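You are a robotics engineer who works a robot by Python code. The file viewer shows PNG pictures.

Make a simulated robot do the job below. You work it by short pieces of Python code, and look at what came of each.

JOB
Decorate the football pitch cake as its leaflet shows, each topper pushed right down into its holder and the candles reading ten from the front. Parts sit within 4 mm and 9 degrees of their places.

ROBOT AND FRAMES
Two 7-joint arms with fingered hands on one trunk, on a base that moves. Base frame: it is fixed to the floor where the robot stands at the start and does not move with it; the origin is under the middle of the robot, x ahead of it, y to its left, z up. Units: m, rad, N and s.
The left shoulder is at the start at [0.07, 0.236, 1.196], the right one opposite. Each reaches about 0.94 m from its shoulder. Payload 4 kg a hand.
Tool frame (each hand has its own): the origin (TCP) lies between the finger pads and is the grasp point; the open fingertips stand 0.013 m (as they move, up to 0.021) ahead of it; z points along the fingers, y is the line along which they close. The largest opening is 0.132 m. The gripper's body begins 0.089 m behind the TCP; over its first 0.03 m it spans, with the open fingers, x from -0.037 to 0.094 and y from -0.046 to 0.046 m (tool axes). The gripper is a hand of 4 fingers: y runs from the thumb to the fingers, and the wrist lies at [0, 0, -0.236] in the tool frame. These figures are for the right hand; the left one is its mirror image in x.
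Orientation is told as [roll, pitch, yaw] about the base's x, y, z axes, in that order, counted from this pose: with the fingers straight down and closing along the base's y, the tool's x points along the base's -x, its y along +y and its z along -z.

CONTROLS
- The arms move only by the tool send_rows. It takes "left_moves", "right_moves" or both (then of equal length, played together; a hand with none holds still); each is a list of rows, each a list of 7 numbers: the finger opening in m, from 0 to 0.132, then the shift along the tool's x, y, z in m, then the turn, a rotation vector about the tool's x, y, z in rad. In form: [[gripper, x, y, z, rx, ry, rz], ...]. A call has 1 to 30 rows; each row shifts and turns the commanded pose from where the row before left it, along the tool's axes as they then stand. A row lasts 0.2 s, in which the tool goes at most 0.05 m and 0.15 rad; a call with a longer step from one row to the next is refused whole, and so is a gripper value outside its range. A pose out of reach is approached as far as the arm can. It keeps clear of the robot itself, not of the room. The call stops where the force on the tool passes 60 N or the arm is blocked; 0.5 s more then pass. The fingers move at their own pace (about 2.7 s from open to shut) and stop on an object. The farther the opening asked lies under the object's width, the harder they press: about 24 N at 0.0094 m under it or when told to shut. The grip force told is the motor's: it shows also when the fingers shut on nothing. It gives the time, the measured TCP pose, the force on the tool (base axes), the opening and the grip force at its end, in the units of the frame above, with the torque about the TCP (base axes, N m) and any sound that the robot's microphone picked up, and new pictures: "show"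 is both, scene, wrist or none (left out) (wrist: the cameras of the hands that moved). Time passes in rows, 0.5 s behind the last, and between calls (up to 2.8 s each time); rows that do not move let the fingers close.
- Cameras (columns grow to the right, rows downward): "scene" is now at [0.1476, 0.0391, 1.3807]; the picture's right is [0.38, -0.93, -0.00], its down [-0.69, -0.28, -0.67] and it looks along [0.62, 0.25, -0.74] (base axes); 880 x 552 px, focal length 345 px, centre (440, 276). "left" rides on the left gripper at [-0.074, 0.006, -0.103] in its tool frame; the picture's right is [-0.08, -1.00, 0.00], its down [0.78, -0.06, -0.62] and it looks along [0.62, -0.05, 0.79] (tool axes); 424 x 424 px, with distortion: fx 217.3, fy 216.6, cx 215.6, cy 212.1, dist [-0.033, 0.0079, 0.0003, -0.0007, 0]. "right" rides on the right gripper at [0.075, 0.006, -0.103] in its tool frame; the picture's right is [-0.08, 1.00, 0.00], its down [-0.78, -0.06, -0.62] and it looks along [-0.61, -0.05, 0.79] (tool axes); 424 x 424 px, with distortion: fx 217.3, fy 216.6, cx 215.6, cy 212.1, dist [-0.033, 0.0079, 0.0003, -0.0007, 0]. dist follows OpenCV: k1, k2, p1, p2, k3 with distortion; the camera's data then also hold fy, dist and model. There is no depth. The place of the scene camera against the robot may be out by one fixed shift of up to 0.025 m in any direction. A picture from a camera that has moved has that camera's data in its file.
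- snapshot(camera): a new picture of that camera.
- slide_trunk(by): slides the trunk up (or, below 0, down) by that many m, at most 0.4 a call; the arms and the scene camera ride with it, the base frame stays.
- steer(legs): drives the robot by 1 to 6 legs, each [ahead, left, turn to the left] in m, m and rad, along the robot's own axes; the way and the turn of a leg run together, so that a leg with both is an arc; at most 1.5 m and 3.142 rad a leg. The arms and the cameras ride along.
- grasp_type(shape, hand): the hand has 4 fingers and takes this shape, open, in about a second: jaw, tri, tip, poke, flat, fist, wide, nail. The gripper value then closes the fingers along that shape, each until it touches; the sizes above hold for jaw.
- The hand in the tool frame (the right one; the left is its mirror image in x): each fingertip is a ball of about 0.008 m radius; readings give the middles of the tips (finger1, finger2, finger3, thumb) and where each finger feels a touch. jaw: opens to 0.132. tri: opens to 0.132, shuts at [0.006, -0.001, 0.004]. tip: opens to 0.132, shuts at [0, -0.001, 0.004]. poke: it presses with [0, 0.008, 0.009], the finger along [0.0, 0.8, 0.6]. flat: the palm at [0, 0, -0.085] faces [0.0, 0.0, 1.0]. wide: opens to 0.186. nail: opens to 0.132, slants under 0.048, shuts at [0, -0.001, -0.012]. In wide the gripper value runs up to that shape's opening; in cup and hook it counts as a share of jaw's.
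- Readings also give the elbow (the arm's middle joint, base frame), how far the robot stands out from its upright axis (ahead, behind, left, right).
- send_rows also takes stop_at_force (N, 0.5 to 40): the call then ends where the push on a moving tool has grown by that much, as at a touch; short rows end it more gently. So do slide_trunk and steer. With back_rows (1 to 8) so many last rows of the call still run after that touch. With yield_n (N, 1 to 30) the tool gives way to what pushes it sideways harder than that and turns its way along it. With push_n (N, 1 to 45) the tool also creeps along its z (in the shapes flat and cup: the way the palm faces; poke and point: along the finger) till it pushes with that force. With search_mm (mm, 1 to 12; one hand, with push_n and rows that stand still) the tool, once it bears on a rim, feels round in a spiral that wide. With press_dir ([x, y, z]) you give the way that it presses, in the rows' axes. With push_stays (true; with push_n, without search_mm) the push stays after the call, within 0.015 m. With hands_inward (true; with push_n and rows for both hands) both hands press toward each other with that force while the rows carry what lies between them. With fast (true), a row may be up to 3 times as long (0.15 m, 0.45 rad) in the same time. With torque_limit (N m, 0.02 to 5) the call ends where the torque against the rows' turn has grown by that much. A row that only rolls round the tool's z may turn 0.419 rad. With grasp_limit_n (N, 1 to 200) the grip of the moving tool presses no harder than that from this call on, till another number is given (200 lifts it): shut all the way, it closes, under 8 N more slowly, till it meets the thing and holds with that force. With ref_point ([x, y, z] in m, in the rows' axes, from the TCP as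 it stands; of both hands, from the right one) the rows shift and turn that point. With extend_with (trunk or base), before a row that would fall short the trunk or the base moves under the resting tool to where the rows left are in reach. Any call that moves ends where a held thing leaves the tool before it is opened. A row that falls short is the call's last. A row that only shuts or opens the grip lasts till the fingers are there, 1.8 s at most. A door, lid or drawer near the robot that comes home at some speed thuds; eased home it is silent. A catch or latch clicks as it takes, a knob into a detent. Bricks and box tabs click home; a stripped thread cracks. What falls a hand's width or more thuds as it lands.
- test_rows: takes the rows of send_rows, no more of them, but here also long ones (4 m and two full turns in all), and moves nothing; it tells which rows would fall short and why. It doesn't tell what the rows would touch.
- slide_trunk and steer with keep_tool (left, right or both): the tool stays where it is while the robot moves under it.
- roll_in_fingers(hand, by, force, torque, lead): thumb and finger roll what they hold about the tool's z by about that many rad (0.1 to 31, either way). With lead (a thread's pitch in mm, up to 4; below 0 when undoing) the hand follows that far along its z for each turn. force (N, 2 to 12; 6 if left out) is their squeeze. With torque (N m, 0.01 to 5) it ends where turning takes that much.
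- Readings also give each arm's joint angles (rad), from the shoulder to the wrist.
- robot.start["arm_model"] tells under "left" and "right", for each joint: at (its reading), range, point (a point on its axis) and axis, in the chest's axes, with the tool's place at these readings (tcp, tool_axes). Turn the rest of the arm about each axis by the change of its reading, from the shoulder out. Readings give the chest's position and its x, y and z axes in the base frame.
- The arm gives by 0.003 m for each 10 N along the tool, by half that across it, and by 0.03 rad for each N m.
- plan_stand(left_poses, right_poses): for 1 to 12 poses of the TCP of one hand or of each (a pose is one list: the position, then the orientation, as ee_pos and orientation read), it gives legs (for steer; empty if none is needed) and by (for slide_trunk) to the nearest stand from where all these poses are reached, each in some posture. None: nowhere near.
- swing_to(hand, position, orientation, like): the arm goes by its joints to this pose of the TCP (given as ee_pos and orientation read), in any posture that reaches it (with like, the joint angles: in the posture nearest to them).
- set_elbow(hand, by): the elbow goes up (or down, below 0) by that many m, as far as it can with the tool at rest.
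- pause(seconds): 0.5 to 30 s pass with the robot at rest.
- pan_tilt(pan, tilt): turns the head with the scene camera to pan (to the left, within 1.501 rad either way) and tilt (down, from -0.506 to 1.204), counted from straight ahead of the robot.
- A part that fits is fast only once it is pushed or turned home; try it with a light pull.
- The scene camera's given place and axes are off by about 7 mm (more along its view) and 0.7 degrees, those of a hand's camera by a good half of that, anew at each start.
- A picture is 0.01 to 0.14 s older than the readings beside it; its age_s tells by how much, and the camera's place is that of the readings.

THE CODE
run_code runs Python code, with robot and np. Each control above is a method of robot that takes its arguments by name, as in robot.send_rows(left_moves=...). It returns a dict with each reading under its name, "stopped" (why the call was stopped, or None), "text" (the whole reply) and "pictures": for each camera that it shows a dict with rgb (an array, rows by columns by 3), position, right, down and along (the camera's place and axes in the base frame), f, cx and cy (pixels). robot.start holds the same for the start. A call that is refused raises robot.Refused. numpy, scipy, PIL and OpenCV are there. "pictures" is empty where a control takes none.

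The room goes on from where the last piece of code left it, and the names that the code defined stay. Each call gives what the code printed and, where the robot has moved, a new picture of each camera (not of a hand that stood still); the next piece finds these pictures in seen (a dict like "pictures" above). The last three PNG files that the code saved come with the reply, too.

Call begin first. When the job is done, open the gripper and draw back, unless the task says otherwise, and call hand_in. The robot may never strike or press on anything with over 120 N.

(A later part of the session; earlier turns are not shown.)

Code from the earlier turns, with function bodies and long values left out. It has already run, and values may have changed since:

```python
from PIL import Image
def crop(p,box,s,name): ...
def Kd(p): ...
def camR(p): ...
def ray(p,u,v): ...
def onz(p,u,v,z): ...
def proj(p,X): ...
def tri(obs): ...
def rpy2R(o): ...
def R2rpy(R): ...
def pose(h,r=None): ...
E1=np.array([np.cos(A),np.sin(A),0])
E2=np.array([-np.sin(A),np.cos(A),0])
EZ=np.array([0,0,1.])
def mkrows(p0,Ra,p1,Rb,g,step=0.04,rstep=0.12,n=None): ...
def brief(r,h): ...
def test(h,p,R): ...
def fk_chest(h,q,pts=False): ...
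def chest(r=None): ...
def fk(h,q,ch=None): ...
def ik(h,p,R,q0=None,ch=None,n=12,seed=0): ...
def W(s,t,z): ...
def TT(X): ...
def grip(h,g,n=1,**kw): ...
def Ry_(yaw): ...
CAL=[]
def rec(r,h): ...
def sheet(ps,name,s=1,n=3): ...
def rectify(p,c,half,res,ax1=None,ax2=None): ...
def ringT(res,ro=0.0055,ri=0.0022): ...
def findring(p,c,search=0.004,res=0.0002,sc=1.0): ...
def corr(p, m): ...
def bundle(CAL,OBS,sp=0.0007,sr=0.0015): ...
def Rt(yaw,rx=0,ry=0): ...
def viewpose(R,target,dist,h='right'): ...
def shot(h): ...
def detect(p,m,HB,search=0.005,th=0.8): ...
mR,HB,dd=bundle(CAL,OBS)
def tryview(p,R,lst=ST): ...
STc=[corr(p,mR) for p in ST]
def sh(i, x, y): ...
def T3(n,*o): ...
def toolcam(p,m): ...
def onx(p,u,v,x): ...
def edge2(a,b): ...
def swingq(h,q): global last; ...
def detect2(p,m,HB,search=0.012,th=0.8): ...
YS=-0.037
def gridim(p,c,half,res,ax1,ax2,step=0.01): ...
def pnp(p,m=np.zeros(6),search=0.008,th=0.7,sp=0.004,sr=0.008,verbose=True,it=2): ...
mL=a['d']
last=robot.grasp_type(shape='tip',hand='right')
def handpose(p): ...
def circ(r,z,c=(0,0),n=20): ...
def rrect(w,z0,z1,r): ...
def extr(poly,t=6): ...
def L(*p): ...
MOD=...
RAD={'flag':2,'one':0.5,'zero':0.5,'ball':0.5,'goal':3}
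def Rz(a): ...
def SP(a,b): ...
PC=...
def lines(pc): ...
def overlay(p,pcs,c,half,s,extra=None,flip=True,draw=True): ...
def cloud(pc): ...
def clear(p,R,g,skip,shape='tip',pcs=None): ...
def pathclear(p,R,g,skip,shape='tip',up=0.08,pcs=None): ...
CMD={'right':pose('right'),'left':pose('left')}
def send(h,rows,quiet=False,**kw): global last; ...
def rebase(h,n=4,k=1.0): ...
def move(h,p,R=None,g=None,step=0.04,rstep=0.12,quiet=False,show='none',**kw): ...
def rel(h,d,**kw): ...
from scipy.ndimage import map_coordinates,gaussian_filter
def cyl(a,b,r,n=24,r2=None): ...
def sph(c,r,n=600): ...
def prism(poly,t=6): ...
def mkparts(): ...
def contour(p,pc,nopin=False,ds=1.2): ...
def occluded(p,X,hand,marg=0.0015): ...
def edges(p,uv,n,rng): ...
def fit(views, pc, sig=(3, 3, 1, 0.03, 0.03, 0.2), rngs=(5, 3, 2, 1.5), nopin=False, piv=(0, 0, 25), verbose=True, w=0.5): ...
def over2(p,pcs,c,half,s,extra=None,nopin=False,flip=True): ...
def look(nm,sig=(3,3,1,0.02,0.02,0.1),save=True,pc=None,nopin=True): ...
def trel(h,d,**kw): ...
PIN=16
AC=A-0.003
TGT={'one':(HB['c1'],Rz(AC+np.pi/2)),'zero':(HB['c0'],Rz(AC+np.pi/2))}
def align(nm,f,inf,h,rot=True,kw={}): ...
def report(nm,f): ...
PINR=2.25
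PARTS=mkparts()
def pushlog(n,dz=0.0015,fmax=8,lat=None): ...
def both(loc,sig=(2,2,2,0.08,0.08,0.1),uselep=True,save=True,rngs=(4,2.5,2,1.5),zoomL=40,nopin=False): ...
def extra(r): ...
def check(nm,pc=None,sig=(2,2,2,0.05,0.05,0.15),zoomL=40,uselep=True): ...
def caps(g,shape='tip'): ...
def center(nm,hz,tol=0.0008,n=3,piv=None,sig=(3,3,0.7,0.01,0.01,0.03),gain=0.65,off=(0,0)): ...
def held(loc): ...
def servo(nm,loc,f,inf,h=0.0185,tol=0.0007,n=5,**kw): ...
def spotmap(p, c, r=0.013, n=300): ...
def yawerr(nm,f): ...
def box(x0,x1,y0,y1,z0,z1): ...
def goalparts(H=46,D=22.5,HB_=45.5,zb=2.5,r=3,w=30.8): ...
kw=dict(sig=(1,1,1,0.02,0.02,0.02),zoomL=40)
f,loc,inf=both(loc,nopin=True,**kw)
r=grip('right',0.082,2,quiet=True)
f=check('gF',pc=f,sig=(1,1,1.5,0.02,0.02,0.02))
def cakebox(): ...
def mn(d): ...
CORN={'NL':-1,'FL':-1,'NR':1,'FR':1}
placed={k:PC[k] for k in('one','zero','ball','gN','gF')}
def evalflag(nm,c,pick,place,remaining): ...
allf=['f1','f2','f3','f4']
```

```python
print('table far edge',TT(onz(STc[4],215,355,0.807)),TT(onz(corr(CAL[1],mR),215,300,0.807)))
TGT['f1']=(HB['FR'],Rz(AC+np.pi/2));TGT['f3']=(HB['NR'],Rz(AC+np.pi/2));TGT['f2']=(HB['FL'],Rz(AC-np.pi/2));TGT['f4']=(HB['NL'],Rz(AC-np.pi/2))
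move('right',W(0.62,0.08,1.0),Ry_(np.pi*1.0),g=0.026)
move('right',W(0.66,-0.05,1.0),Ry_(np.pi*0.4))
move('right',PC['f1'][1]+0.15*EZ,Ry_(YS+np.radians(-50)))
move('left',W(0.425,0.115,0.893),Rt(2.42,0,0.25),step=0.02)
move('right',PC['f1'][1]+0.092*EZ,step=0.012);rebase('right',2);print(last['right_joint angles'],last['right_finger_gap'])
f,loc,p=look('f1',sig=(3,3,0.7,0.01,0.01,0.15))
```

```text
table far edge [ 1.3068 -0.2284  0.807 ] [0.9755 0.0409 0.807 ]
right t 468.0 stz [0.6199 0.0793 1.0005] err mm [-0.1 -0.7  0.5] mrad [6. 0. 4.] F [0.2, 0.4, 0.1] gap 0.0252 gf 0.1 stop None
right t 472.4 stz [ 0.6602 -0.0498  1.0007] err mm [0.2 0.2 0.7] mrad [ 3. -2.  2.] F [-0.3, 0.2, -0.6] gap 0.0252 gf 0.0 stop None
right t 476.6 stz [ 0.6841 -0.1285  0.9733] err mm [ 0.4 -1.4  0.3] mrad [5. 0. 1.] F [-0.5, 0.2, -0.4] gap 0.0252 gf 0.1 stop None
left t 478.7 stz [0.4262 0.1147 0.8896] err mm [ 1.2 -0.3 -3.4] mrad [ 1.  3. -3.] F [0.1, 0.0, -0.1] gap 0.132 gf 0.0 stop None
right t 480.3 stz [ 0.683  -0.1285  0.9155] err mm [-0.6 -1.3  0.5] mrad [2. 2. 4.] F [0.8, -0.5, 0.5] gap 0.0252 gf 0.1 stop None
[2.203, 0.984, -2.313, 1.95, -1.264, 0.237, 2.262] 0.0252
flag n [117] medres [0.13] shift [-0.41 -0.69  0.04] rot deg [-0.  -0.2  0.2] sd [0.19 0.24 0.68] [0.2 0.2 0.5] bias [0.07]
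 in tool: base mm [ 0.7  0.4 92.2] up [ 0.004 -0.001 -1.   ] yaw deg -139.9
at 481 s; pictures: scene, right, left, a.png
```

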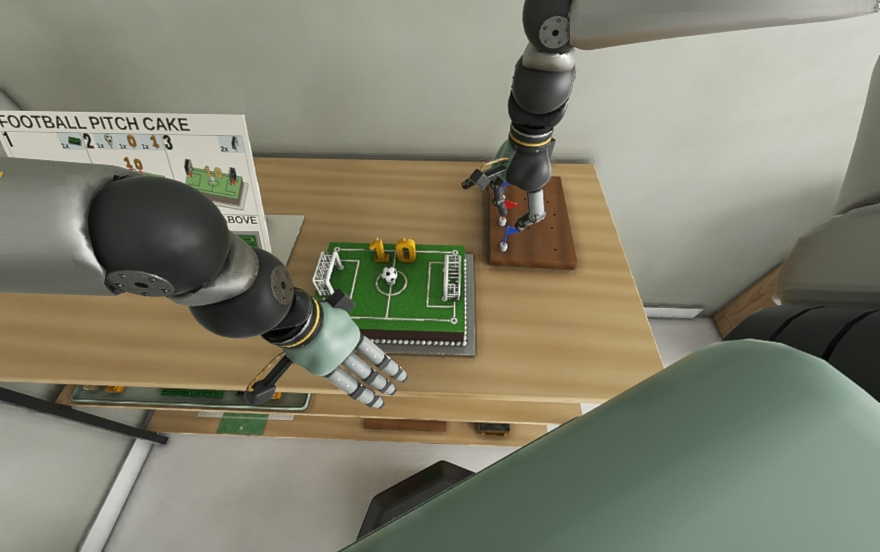

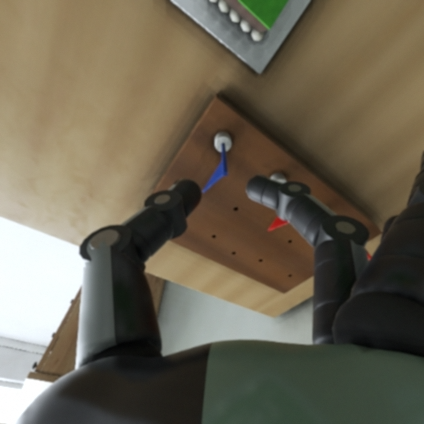

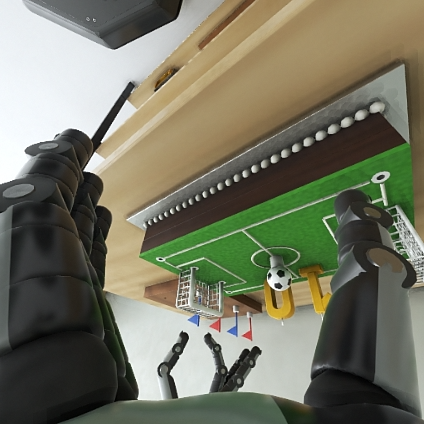

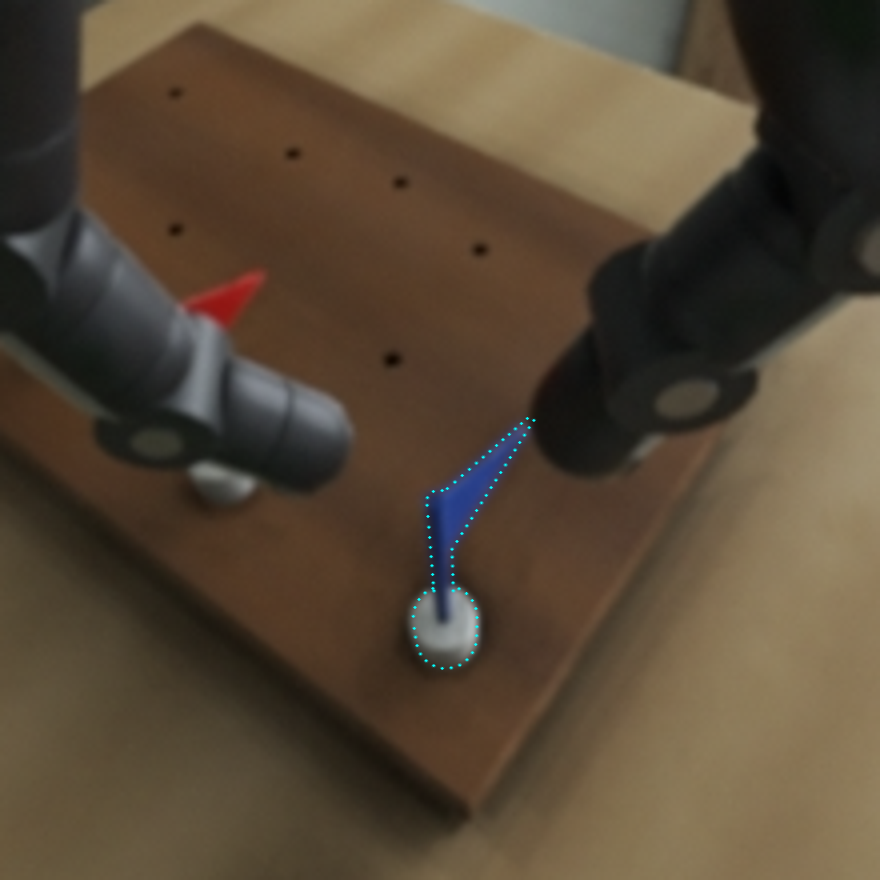

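```python
FS=(3,3,0.7,0.01,0.01,0.15)
trel('right',[0,0,loc[1][2]-0.027],step=0.005,stop_at_force=3)
f,loc,p=look('f1',sig=FS)
trel('right',[loc[1][0]*0.6,loc[1][1]*0.6,0.004],step=0.002)
f,loc,p=look('f1',sig=FS)
for i in range(7):
    r=send('right',[[0.026,0,0,0.0007,0,0,0]]*2+[[0.026,0,0,0,0,0,0]]*3,quiet=True)
    print(CMD['right'][0][2].round(4),r['right_ee_pos'][2],r['right_mean force'],r.get('right_touch'))
    if r['right_mean force'][2]>0.9 or any(r.get('right_touch') or []): break
f,loc,p=look('f1',sig=(3,3,2,0.01,0.01,0.15))
```

```text
right t 484.5 stz [ 0.6829 -0.1272  0.8495] err mm [-0.6  1.  -0.7] mrad [-1. -1.  4.] F [0.2, 0.4, 0.0] gap 0.0252 gf 0.0 stop None
flag n [202] medres [0.2] shift [ 0.64  0.96 -1.57] rot deg [-0.3 -0.1 -0.1] sd [0.24 0.31 0.53] [0.2 0.2 0.3] bias [-0.32]
 in tool: base mm [-0.2  1.7 28.2] up [ 0.007  0.004 -1.   ] yaw deg -139.6
right t 486.0 stz [ 0.6832 -0.1266  0.8456] err mm [-1.1  1.1 -0.6] mrad [-1. -1.  4.] F [0.1, 0.2, -0.2] gap 0.0252 gf 0.0 stop None
flag n [200] medres [0.2] shift [ 0.51  0.4  -1.52] rot deg [-0.1 -0.1  0.3] sd [0.23 0.32 0.5 ] [0.3 0.2 0.3] bias [-0.26]
 in tool: base mm [-0.8  0.5 24.1] up [ 0.004  0.002 -1.   ] yaw deg -140.0
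0.8448 0.8448 [0.16, 0.09, -0.3] None
0.8434 0.8424 [0.29, -0.06, 0.12] None
0.842 0.8428 [0.0, -0.04, -0.14] None
0.8406 0.8411 [-0.23, 0.58, 0.1] None
0.8392 0.8396 [0.13, -0.17, 0.01] None
0.8378 0.8392 [-0.62, -0.08, 2.25] [None, None, None, [-0.0021, -0.0254, 0.0158]]
flag n [217] medres [0.14] shift [ 2.38 -1.65 -3.35] rot deg [0.7 0.6 0.6] sd [0.22 0.31 0.43] [0.3 0.2 0.3] bias [-0.1]
 in tool: base mm [-2.6  0.1 18.3] up [-0.012  0.002 -1.   ] yaw deg -140.3
at 494 s; pictures: scene, right, a.png
```

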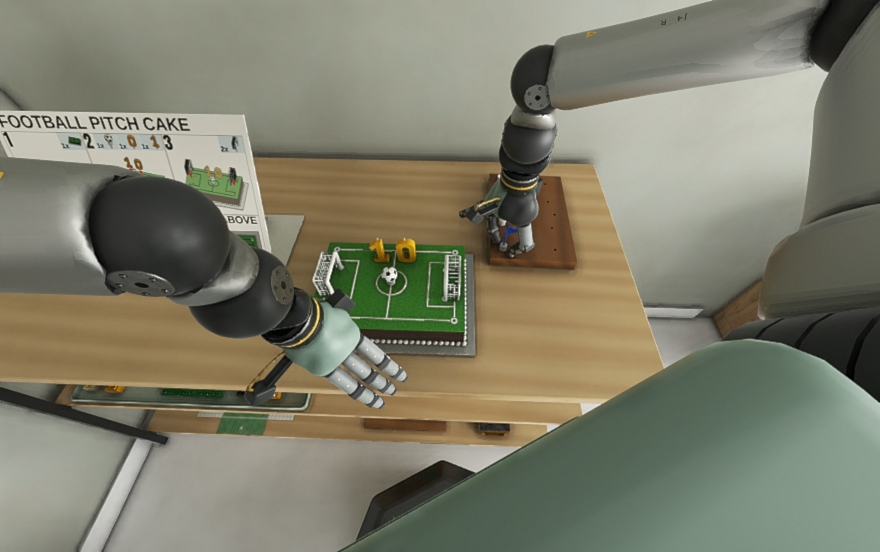

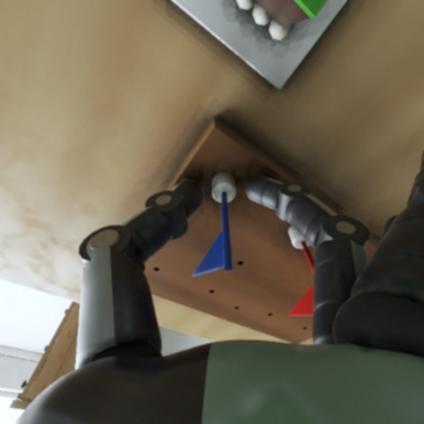

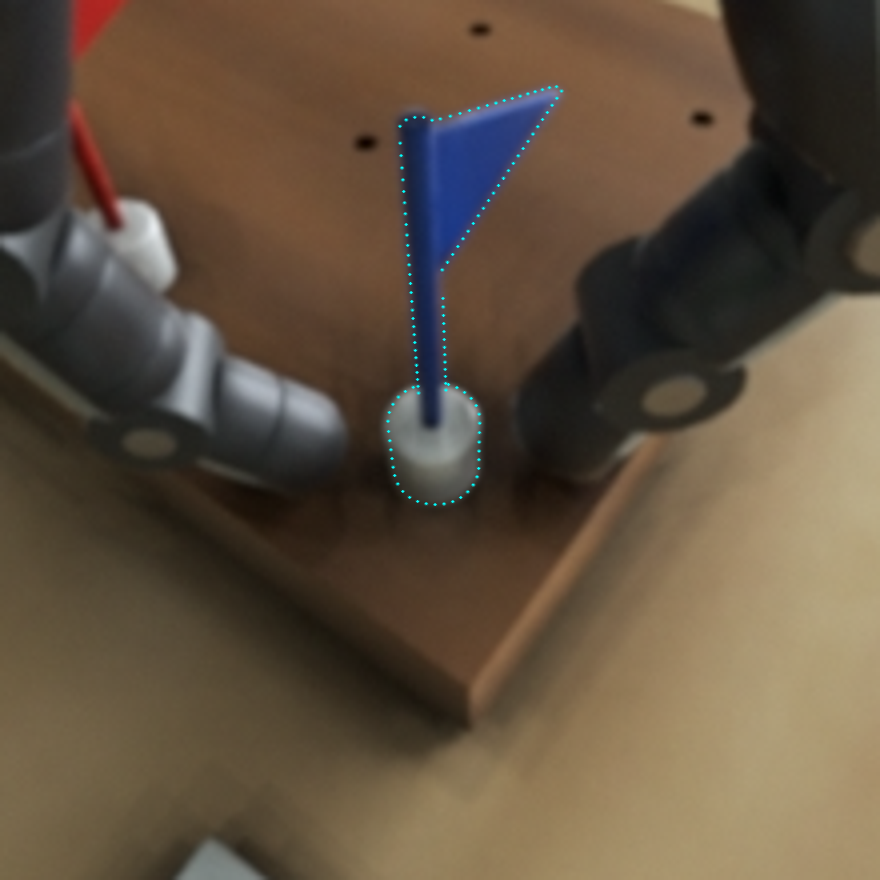

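```python
trel('right',[-0.0008,0,-0.0022],step=0.001)
r=grip('right',0.0,1,grasp_limit_n=7);r=grip('right',0.0,4);print(r['right_fingertips'],r.get('right_touch'),r['right_mean force'])
f,loc,p=look('f1',pc=['flag',f[1]+0.0025*EZ,f[2]],sig=(2,2,0.3,0.03,0.03,0.15))
```

```text
right t 494.8 stz [ 0.687  -0.1275  0.8398] err mm [ 2.2  0.8 -0.2] mrad [-0. -1.  3.] F [0.1, -0.8, -0.3] gap 0.0258 gf 0.0 stop None
right t 496.3 stz [ 0.687  -0.1276  0.8397] err mm [ 2.1  0.7 -0.3] mrad [-0. -1.  3.] F [0.4, -0.2, -0.4] gap 0.0099 gf 6.6 stop None
right t 497.4 stz [ 0.687  -0.1276  0.8398] err mm [ 2.1  0.7 -0.2] mrad [-0. -1.  3.] F [1.1, -0.8, 0.8] gap 0.0096 gf 7.2 stop None
[[0.0236, 0.0779, 0.0034], [-0.0003, 0.0132, 0.0048], [-0.0237, 0.084, 0.002], [0.0005, -0.013, 0.0023]] [None, [0.0007, 0.0066, 0.0045], None, [0.0009, -0.0057, 0.004]] [0.08, -0.25, -0.25]
flag n [136] medres [0.25] shift [-0.14  2.97 -0.38] rot deg [ 0.3 -0.9  4.6] sd [0.17 0.22 0.27] [0.3 0.2 0.3] bias [-0.67]
 in tool: base mm [ 2.3  0.6 17.9] up [-0.008 -0.013 -1.   ] yaw deg -144.9
at 498 s; pictures: scene, right, a.png
```

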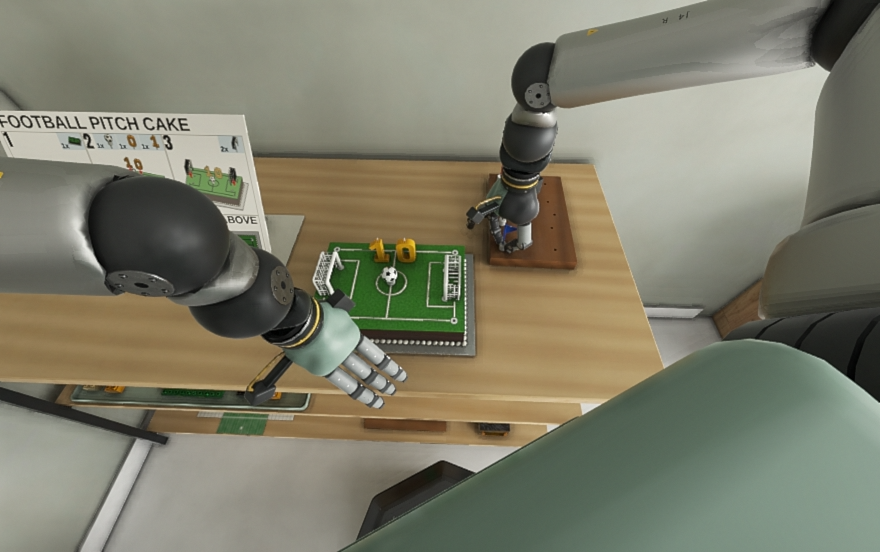

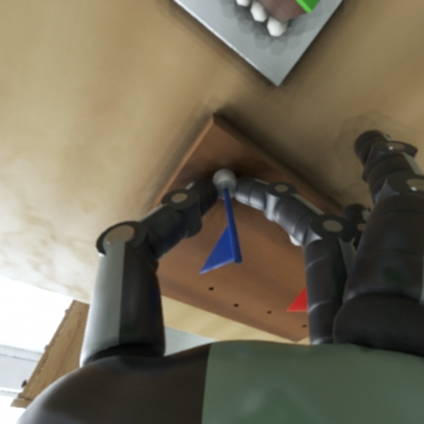

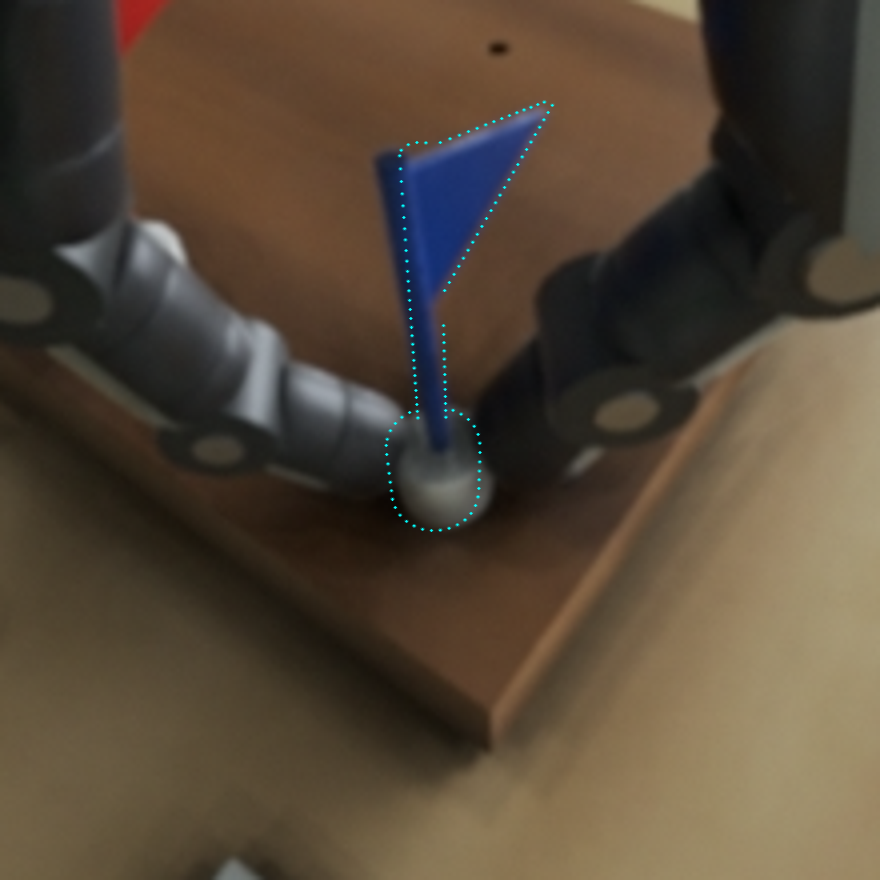

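```python
q=corr(p,mR);hd=(p['tcp'],p['R'],0.012)
f2_=fit([(q,hd)],f,sig=(2,2,0.3,0.1,0.1,0.15),rngs=(9,6,3,2,1.5),nopin=True)
print(p['R'].T@(f2_[1]-p['tcp'])*1000,p['R'].T@f2_[2][:,2])
grip('right',0.026,1);grip('right',0.026,2,quiet=True)
p=shot('right');q=corr(p,mR);hd=(p['tcp'],p['R'],0.026)
f=fit([(q,hd)],['flag',np.r_[f2_[1][:2],0.8228],PC['f1'][2]],sig=(2,2,0.3,0.03,0.03,0.15),rngs=(9,6,3,2,1.5),nopin=True)
print(p['R'].T@(f[1]-p['tcp'])*1000,p['R'].T@f[2][:,2])
Image.fromarray(over2(q,[f],p['tcp']-0.0*EZ,80,6,nopin=True)).save('a.png')
ql=pnp(robot.snapshot(camera='left')['pictures']['left'],mL)
sheet([over2(ql,[f],f[1]+0.03*EZ,32,12,nopin=True),over2(ql,[PC['f2']],PC['f2'][1]+0.03*EZ,32,12,nopin=True)],'b.png',n=2)
```

```text
flag n [198] medres [0.12] shift [-0.44 -0.11 -0.39] rot deg [-3.3  2.4 -3.4] sd [0.15 0.19 0.27] [0.2 0.2 0.3] bias [-0.4]
[ 2.0397 -1.488  18.2891] [ 0.0115  0.0549 -0.9984]
right t 499.4 stz [ 0.6869 -0.1276  0.8397] err mm [ 2.1  0.7 -0.3] mrad [-0. -1.  3.] F [-0.1, -0.4, 0.8] gap 0.0244 gf 0.0 stop None
flag n [212] medres [0.2] shift [-0.72  0.69 -0.18] rot deg [-0.8 -0.5  2. ] sd [0.15 0.19 0.29] [0.2 0.2 0.3] bias [-0.25]
[ 2.5928 -1.657  17.1841] [ 0.0206  0.0033 -0.9998]
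pnp 3 rings; med px 0.01 d [ 0.2  0.8  1.1  2.  -0.4  2.6]
at 500 s; pictures: scene, right, a.png, b.png
```

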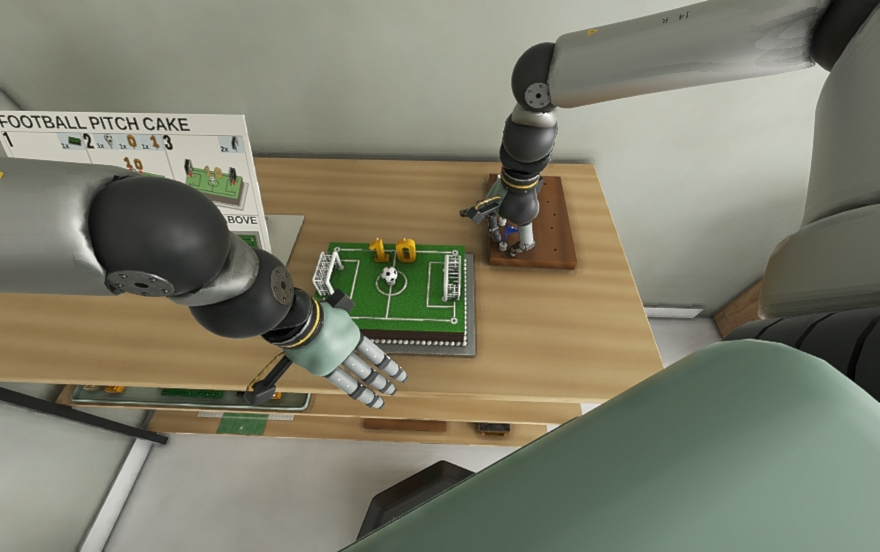

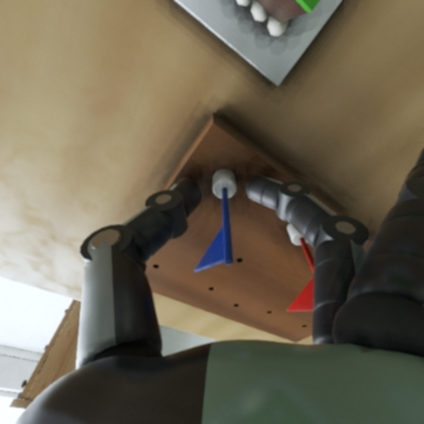

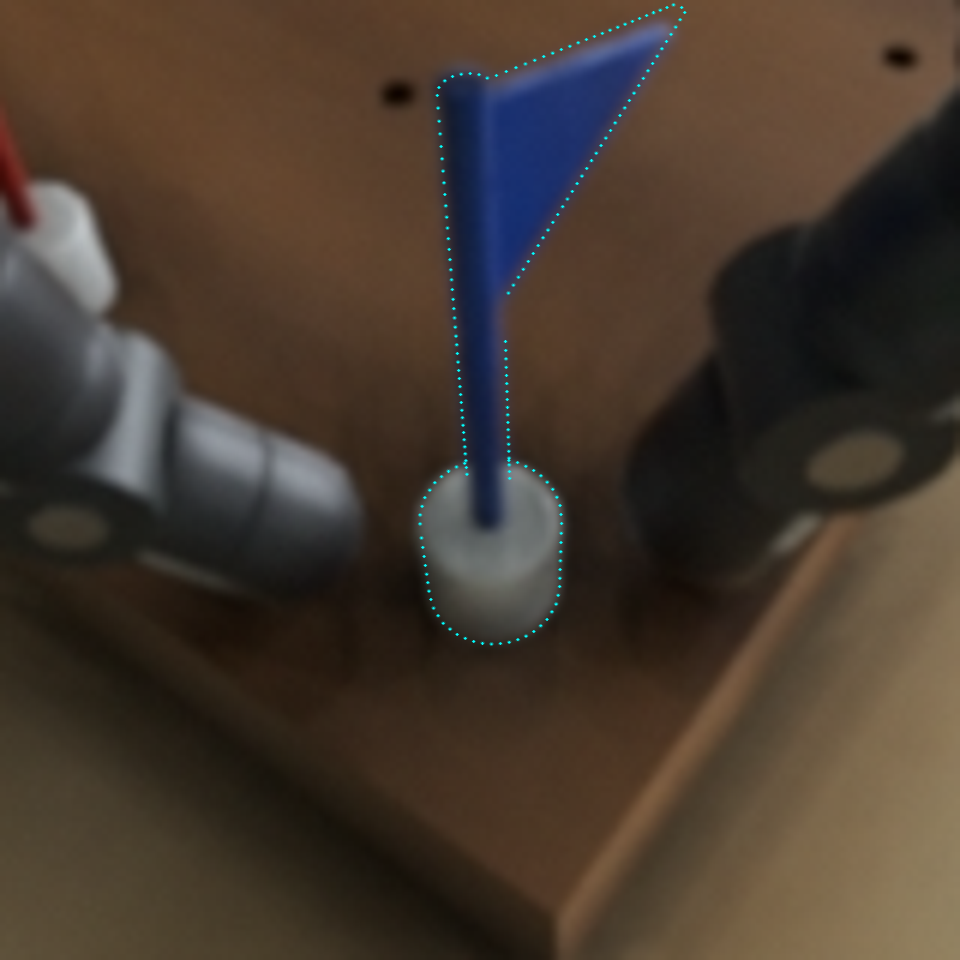

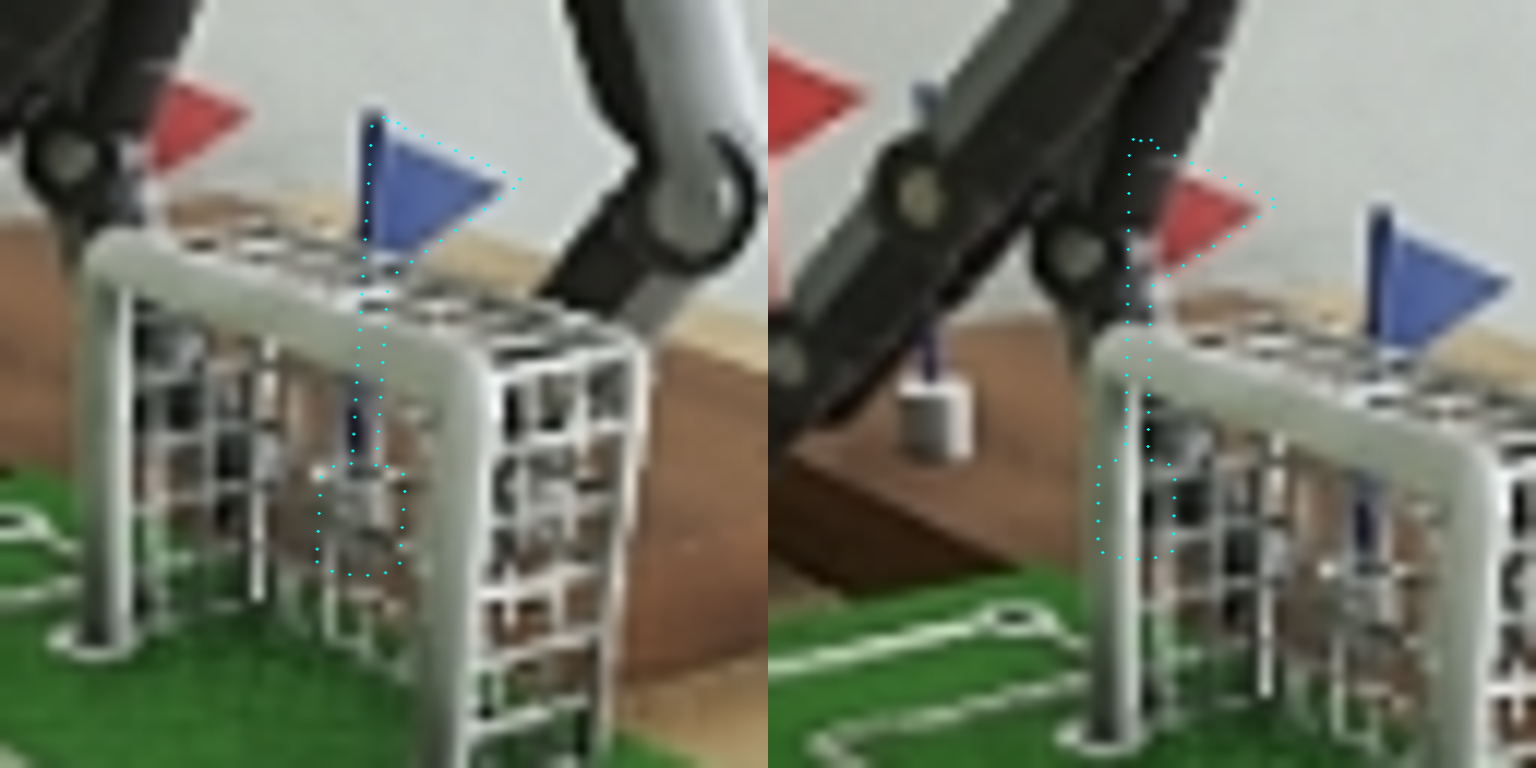

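```python
PARTS['flag']=[cyl((0,0,0),(0,0,14),7),cyl((0,0,14),(0,0,68.3),1.7),prism([(0,43.5),(29.3,55),(0,66.5)],0.5),cyl((0,0,0),(0,0,-PIN),PINR)]
def lookflag(f,zs=0.4,rngs=(7,4,2.5,1.5),tilt=0.02,save=True):
    p=shot('right');q=corr(p,mR);hd=(p['tcp'],p['R'],max(0.012,last['right_finger_gap']))
    f=fit([(q,hd)],f,sig=(3,3,zs,tilt,tilt,0.15),rngs=rngs,nopin=True,verbose=False)
    loc=['flag',p['R'].T@(f[1]-p['tcp']),p['R'].T@f[2]]
    print(' z %.4f in tool: base mm'%p['tcp'][2],(loc[1]*1000).round(1),'up',loc[2][:,2].round(3),'yaw %.1f'%np.degrees(np.arctan2(loc[2][1,0],loc[2][0,0])),'F',last['right_mean force'],'touch',last.get('right_touch'))
    if save: Image.fromarray(over2(q,[f],p['tcp'],80,5,nopin=True)).save('a.png')
    return f,loc,p
def upright(f,z=0.8232):
    x=f[2][:,0];return ['flag',np.r_[f[1][:2],z],Rz(np.arctan2(x[1],x[0]))]
def creep(f,zt=0.0168,n=8,tol=0.0008):
    for i in range(n):
        f,loc,p=lookflag(upright(f));e=loc[1]-[0,0,zt]
        if np.abs(e[:2]).max()<tol and -0.0007<e[2]<0.0007 or i==n-1: break
        d=np.clip(e*0.5,-0.0012,0.0012);trel('right',d,step=0.0005,quiet=True)
    return f,loc,p
f,loc,p=creep(f)
```

```text
z 0.8398 in tool: base mm [ 3.  -1.6 16.6] up [ 0.011  0.006 -1.   ] yaw -141.3 F [-0.04, 0.03, 0.03] touch None
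 z 0.8396 in tool: base mm [ 0.9  0.6 16.2] up [ 0.006  0.001 -1.   ] yaw -142.2 F [-0.19, 0.02, 0.02] touch None
 z 0.8405 in tool: base mm [-0.3  0.2 17.3] up [ 0.022  0.005 -1.   ] yaw -141.6 F [-0.17, -0.05, 0.13] touch None
at 503 s; pictures: scene, a.png
```

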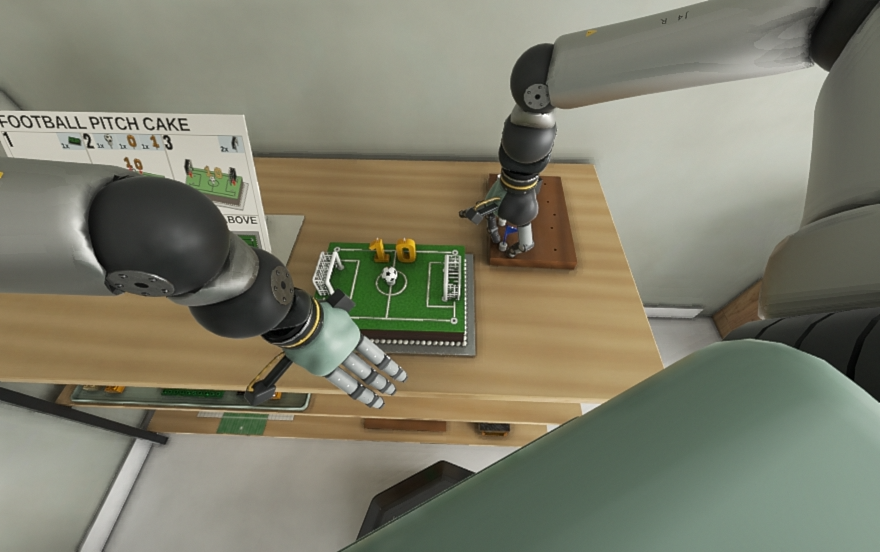

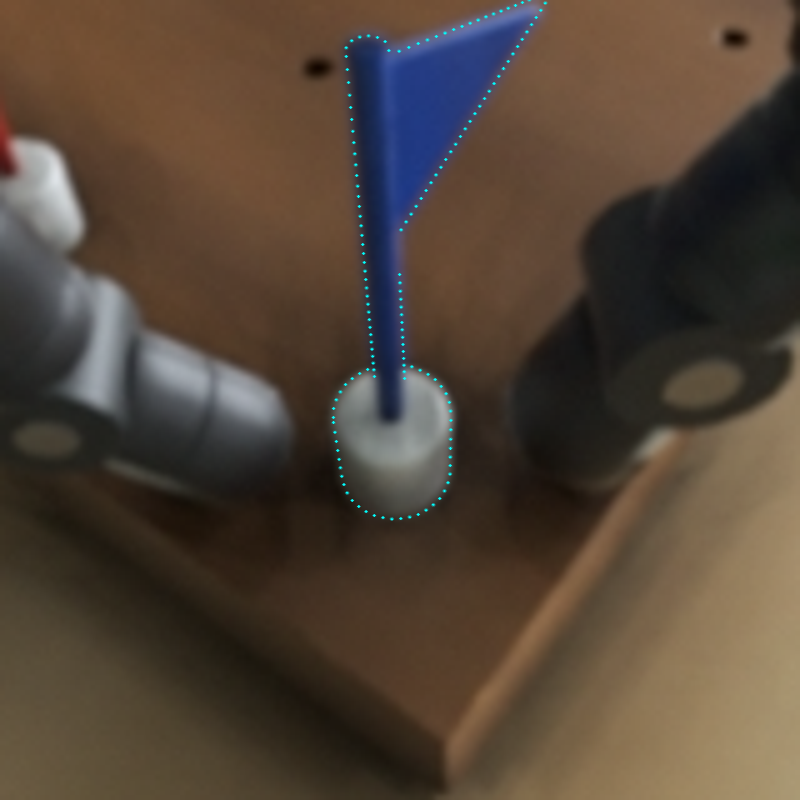

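```python
r=grip('right',0.0,1,grasp_limit_n=7);r=grip('right',0.0,4);print(r['right_fingertips'])
f,loc,p=lookflag(f,tilt=0.08,rngs=(9,6,3,2,1.5))
rel('right',[0,0,0.008],step=0.002)
f,loc,p=lookflag(held(loc),tilt=0.05)
last=robot.pause(seconds=3)
f,loc,p=lookflag(held(loc),tilt=0.05)
```

```text
right t 504.6 stz [ 0.6836 -0.1249  0.8405] err mm [0.1 2.4 0.1] mrad [-0. -1.  3.] F [0.4, 0.1, 0.4] gap 0.0087 gf 6.9 stop None
right t 505.6 stz [ 0.6836 -0.1249  0.8405] err mm [0.1 2.4 0.1] mrad [-0. -1.  3.] F [0.4, 0.2, -0.7] gap 0.0087 gf 7.5 stop None
[[0.0227, 0.0802, 0.0024], [0.0001, 0.0123, 0.0048], [-0.0232, 0.0832, 0.0022], [0.0008, -0.0135, 0.0033]]
 z 0.8405 in tool: base mm [-0.5 -0.6 17.1] up [ 0.     0.024 -1.   ] yaw -139.2 F [0.35, -0.26, -0.2] touch [None, [0.0002, 0.0068, 0.0047], None, [0.0003, -0.0075, 0.0043]]
right t 507.4 stz [ 0.684  -0.1266  0.8499] err mm [0.5 0.8 1.5] mrad [-0. -1.  3.] F [-0.5, 0.0, -0.5] gap 0.0087 gf 6.6 stop None
 z 0.8499 in tool: base mm [ 0.5 -1.  17.3] up [-0.018  0.02  -1.   ] yaw -138.8 F [0.03, 0.5, 0.09] touch [None, [0.0005, 0.0074, 0.0048], None, [0.0005, -0.0075, 0.0041]]
 z 0.8499 in tool: base mm [ 0.5 -0.9 17.5] up [-0.019  0.021 -1.   ] yaw -138.8 F [0.16, 0.24, -0.45] touch [None, [0.0008, 0.0069, 0.0045], None, [0.0002, -0.0064, 0.0041]]
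at 511 s; pictures: scene, right, a.png
```

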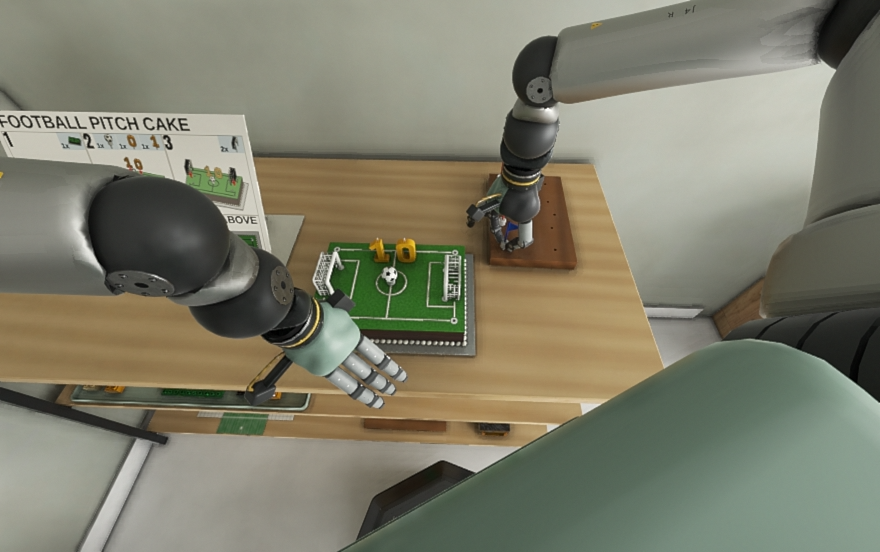

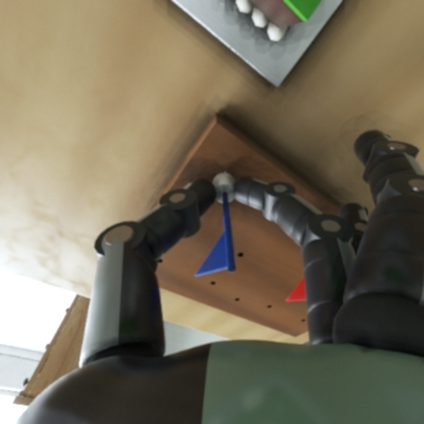

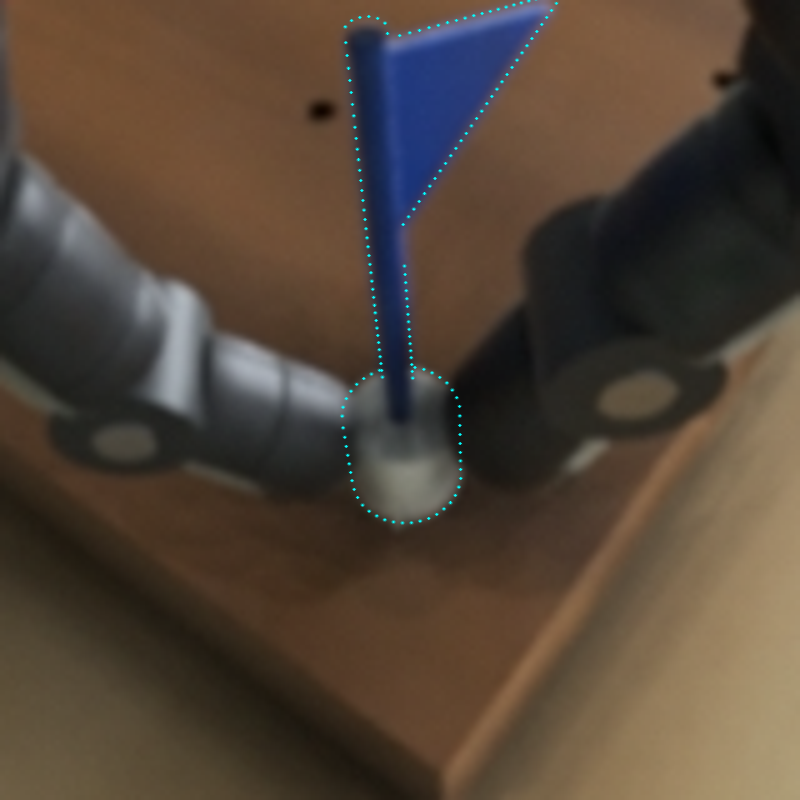

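```python
rel('right',[0,0,0.016],step=0.002)
f,loc,p=lookflag(held(loc),tilt=0.05)
rel('right',[0,0,0.10],step=0.01)
move('right',W(0.665,-0.08,0.965),Ry_(np.radians(40)),step=0.02,rstep=0.08)
move('right',HB['FR']+0.108*EZ,Ry_(np.radians(131)),step=0.02,rstep=0.08)
f,loc,p=lookflag(held(loc),tilt=0.05,zs=1)
move('right',HB['FR']+0.046*EZ,step=0.008);rebase('right',3)
kw=dict(sig=(1.5,1.5,1.5,0.03,0.03,0.05),zoomL=40)
f,loc,inf=both(loc,**kw);report('f1',f)
pnp(inf['p'],mR,sp=0.001,sr=0.003);pnp(robot.snapshot(camera='left')['pictures']['left'],mL);
```

```text
right t 513.5 stz [ 0.6841 -0.1257  0.8652] err mm [0.7 1.7 0.8] mrad [-0. -1.  3.] F [-0.4, -0.5, -0.5] gap 0.0087 gf 7.0 stop None
 z 0.8651 in tool: base mm [ 0.1 -0.7 17.3] up [ 0.     0.026 -1.   ] yaw -139.4 F [-0.17, 0.5, -0.26] touch [None, [-0.0003, 0.0071, 0.0047], None, [0.0005, -0.0071, 0.004]]
right t 516.4 stz [ 0.6845 -0.1259  0.9644] err mm [ 1.1  1.4 -0. ] mrad [-0. -1.  3.] F [0.1, 0.6, 1.1] gap 0.0087 gf 6.9 stop None
right t 521.0 stz [ 0.6654 -0.08    0.9641] err mm [ 0.4 -0.  -0.9] mrad [-2.  5.  2.] F [-0.7, 0.1, 0.5] gap 0.0087 gf 7.1 stop None
right t 525.5 stz [ 0.6449 -0.0289  0.9647] err mm [-0.8  0.8  0.6] mrad [-1.  3.  3.] F [-0.5, 0.2, -0.2] gap 0.0087 gf 7.3 stop None
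 z 0.9647 in tool: base mm [-2.3 -0.8 19.6] up [-0.01   0.029 -1.   ] yaw -140.0 F [0.05, 0.35, 0.07] touch [None, [0.0003, 0.0067, 0.0053], None, [-0.0003, -0.0074, 0.0035]]
right t 527.9 stz [ 0.6454 -0.0283  0.9019] err mm [-0.2  1.3 -0.2] mrad [-2.  4.  1.] F [0.4, -0.1, 1.3] gap 0.0087 gf 7.3 stop None
flag n [181, 113] medres [0.17, 0.15] shift [ 0.29 -2.55  2.71] rot deg [1.3 1.3 0.2] sd [0.08 0.09 0.1 ] [0.1 0.1 0.3] bias [ 0.09 -0.13]
 hand vis-read [0.5 0.5 0.1]  in tool: base [-0.9  0.8 16.9] up [ 0.023  0.026 -0.999] yaw -140.2
 >> tip-hole [-0.8  2.5 13.5] base-hole [-0.9  2.  29.5] rot err deg [ 1.7 -0.2  1.4]
pnp 2 rings; med px 0.01 d [ 0.2 -0.3  0.1  0.8  1.4 -1.1]
pnp 3 rings; med px 0.01 d [ 0.2  0.8  1.1  2.  -0.4  2.6]
at 529 s; pictures: scene, right, a.png, b.png
```

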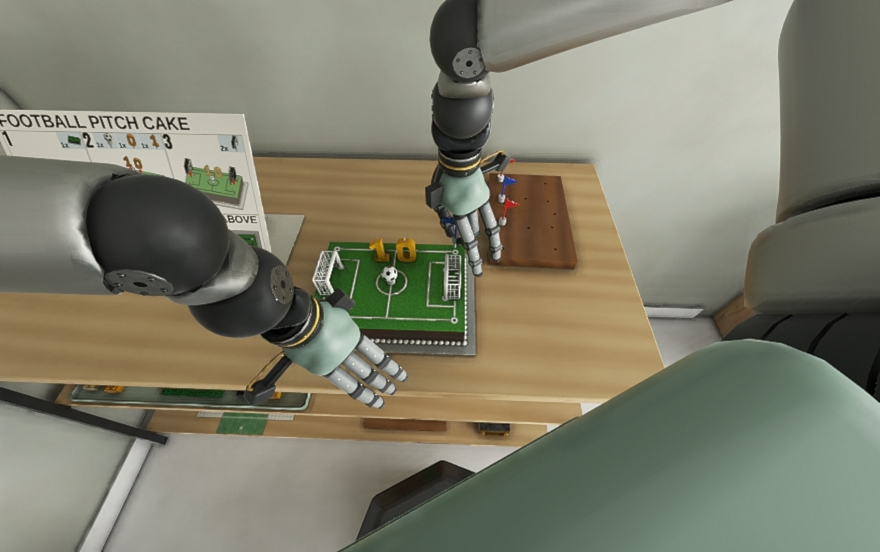

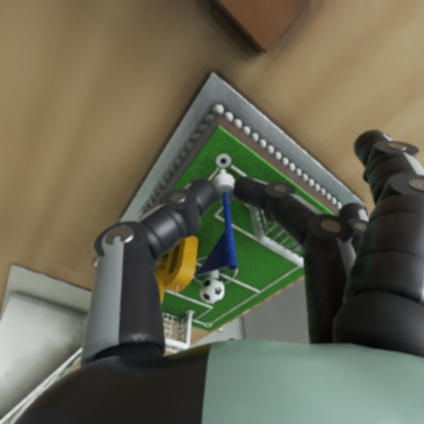

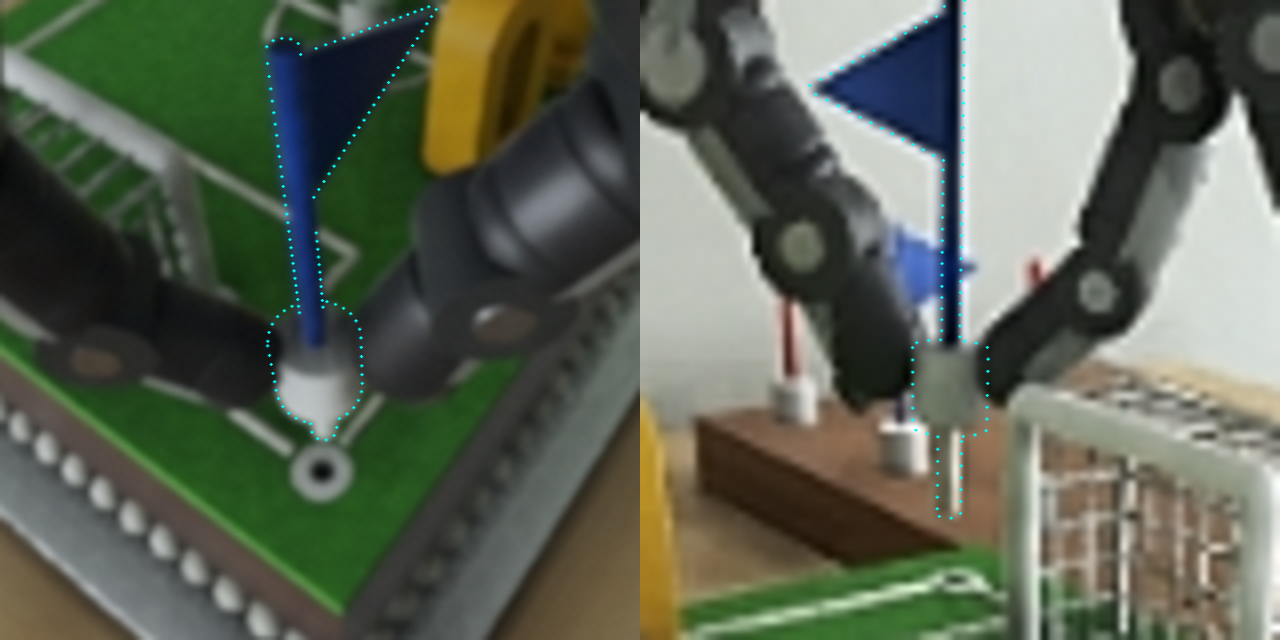

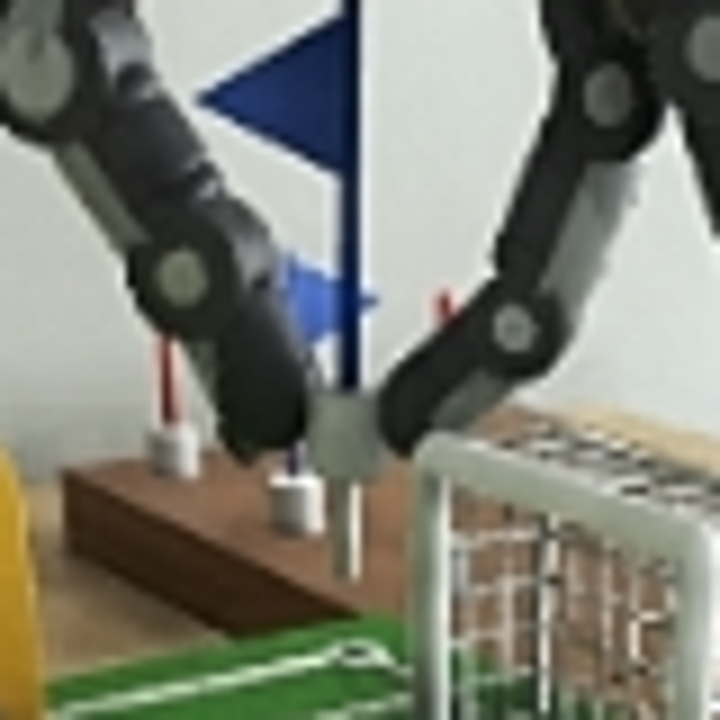

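```python
C1=np.cos(-0.003)*E1+np.sin(-0.003)*E2;C2=np.cross(EZ,C1)
def CP(a,b,z=0): return HB['C']+(a*C1+b*C2+z*EZ)/1000
def mklines(R_=26.3,bx=66,by=46):
    o=[]
    def seg(p,q):
        p=np.array(p,float);q=np.array(q,float);n=int(np.linalg.norm(q-p)/4)+1;d=(q-p)/np.linalg.norm(q-p)
        for u in np.linspace(0,1,n): o.append((*(p+u*(q-p)),-d[1],d[0]))
    for s in(-1,1):
        seg((s*72,-103),(s*72,-5));seg((s*72,5),(s*72,103));seg((s*9,0),(s*21,0));seg((s*32,0),(s*67,0));seg((-by+4,s*bx),(by-4,s*bx))
        for t in(-1,1): seg((s*by,t*(bx+4)),(s*by,t*107));seg((s*51,t*112),(s*63,t*112))
    for a in np.radians(np.arange(15,360,10)):
        if abs(np.sin(a))>0.2:o.append((R_*np.cos(a),R_*np.sin(a),np.cos(a),np.sin(a)))
    o=np.array(o);return np.array([CP(a,b) for a,b in o[:,:2]]),o[:,2:3]*C1+o[:,3:4]*C2
LX,LN_=mklines()
def ridges(p,rng=0.003):
    if 'b' not in p: p['b']=[p['rgb'][...,c].astype(np.float32) for c in range(3)]
    s=np.arange(-rng-0.004,rng+0.00401,0.0002);X=LX[:,None]+s[None,:,None]*LN_[:,None]
    uv=proj(p,X.reshape(-1,3)).reshape(len(LX),len(s),2);zc=(LX-p['position'])@p['along']
    Rr,G,B=[map_coordinates(c,[uv[...,1],uv[...,0]],order=1,mode='constant') for c in p['b']];out=[]
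    Bs=gaussian_filter(B,(0,3))
    for i in range(len(LX)):
        if zc[i]<0.03: continue
        j=20+Bs[i,20:-20].argmax()
        if j in(20,len(s)-21): continue
        l,r=j-19,j+19
        if not all(G[i,k]>1.35*B[i,k] and G[i,k]>1.25*Rr[i,k] and G[i,k]>35 for k in(l,r)): continue
        base=max(B[i,l],B[i,r])
        if Bs[i,j]<base+35 or Rr[i,j]>1.15*G[i,j]: continue
        w=np.clip(B[i,l:r+1]-base-0.3*(Bs[i,j]-base),0,None);out.append((i,float((w*s[l:r+1]).sum()/w.sum())))
    return out
qq=pnp(CAL[9],mR);rd=ridges(qq);print(len(rd),len(LX))
ab=(LX-HB['C'])@np.array([C1,C2]).T*1000;nn=LN_@np.array([C1,C2]).T
grp={'touch':lambda a,b:abs(abs(a)-72)<.1,'half':lambda a,b:abs(b)<.1,'boxfront':lambda a,b:abs(abs(b)-66)<.1,'boxside':lambda a,b:abs(abs(a)-46)<.1 and abs(b)>67,'goal':lambda a,b:abs(abs(b)-112)<.1,'circle':lambda a,b:abs(np.hypot(a,b)-26.3)<.05}
for i_ in(9,6,1,4):
  qq=pnp(CAL[i_],mR,verbose=False);rd=ridges(qq)
  print({k:np.round([np.mean(v),np.std(v),len(v)],2).tolist() for k,g in grp.items() for v in[[d*1000*(np.sign(ab[i]@nn[i]) or 1) for i,d in rd if g(*ab[i])]] if v})
```

```text
pnp 10 rings; med px 0.01 d [ 0.2 -0.4 -0.3  1.2 -1.6 -0.2]
250 258
{'touch': [0.22, 0.21, 100.0], 'half': [-0.05, 0.43, 26.0], 'boxfront': [0.31, 0.38, 44.0], 'boxside': [0.26, 0.24, 40.0], 'goal': [0.3, 0.43, 8.0], 'circle': [-0.24, 0.32, 32.0]}
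{'touch': [0.11, 0.28, 100.0], 'half': [-0.05, 0.44, 26.0], 'boxfront': [0.18, 0.33, 44.0], 'boxside': [0.26, 0.36, 40.0], 'goal': [0.34, 0.41, 16.0], 'circle': [-0.31, 0.39, 32.0]}
{'touch': [0.1, 0.08, 100.0], 'half': [-0.02, 0.37, 26.0], 'boxfront': [0.25, 0.3, 44.0], 'boxside': [0.17, 0.15, 40.0], 'goal': [0.31, 0.32, 16.0], 'circle': [-0.27, 0.26, 32.0]}
{'touch': [0.1, 0.45, 100.0], 'half': [-0.04, 0.4, 26.0], 'boxfront': [0.24, 0.33, 44.0], 'boxside': [0.36, 0.61, 40.0], 'goal': [0.3, 0.36, 16.0], 'circle': [-0.24, 0.41, 32.0]}
at 529 s; pictures: none, as the robot has not moved
```

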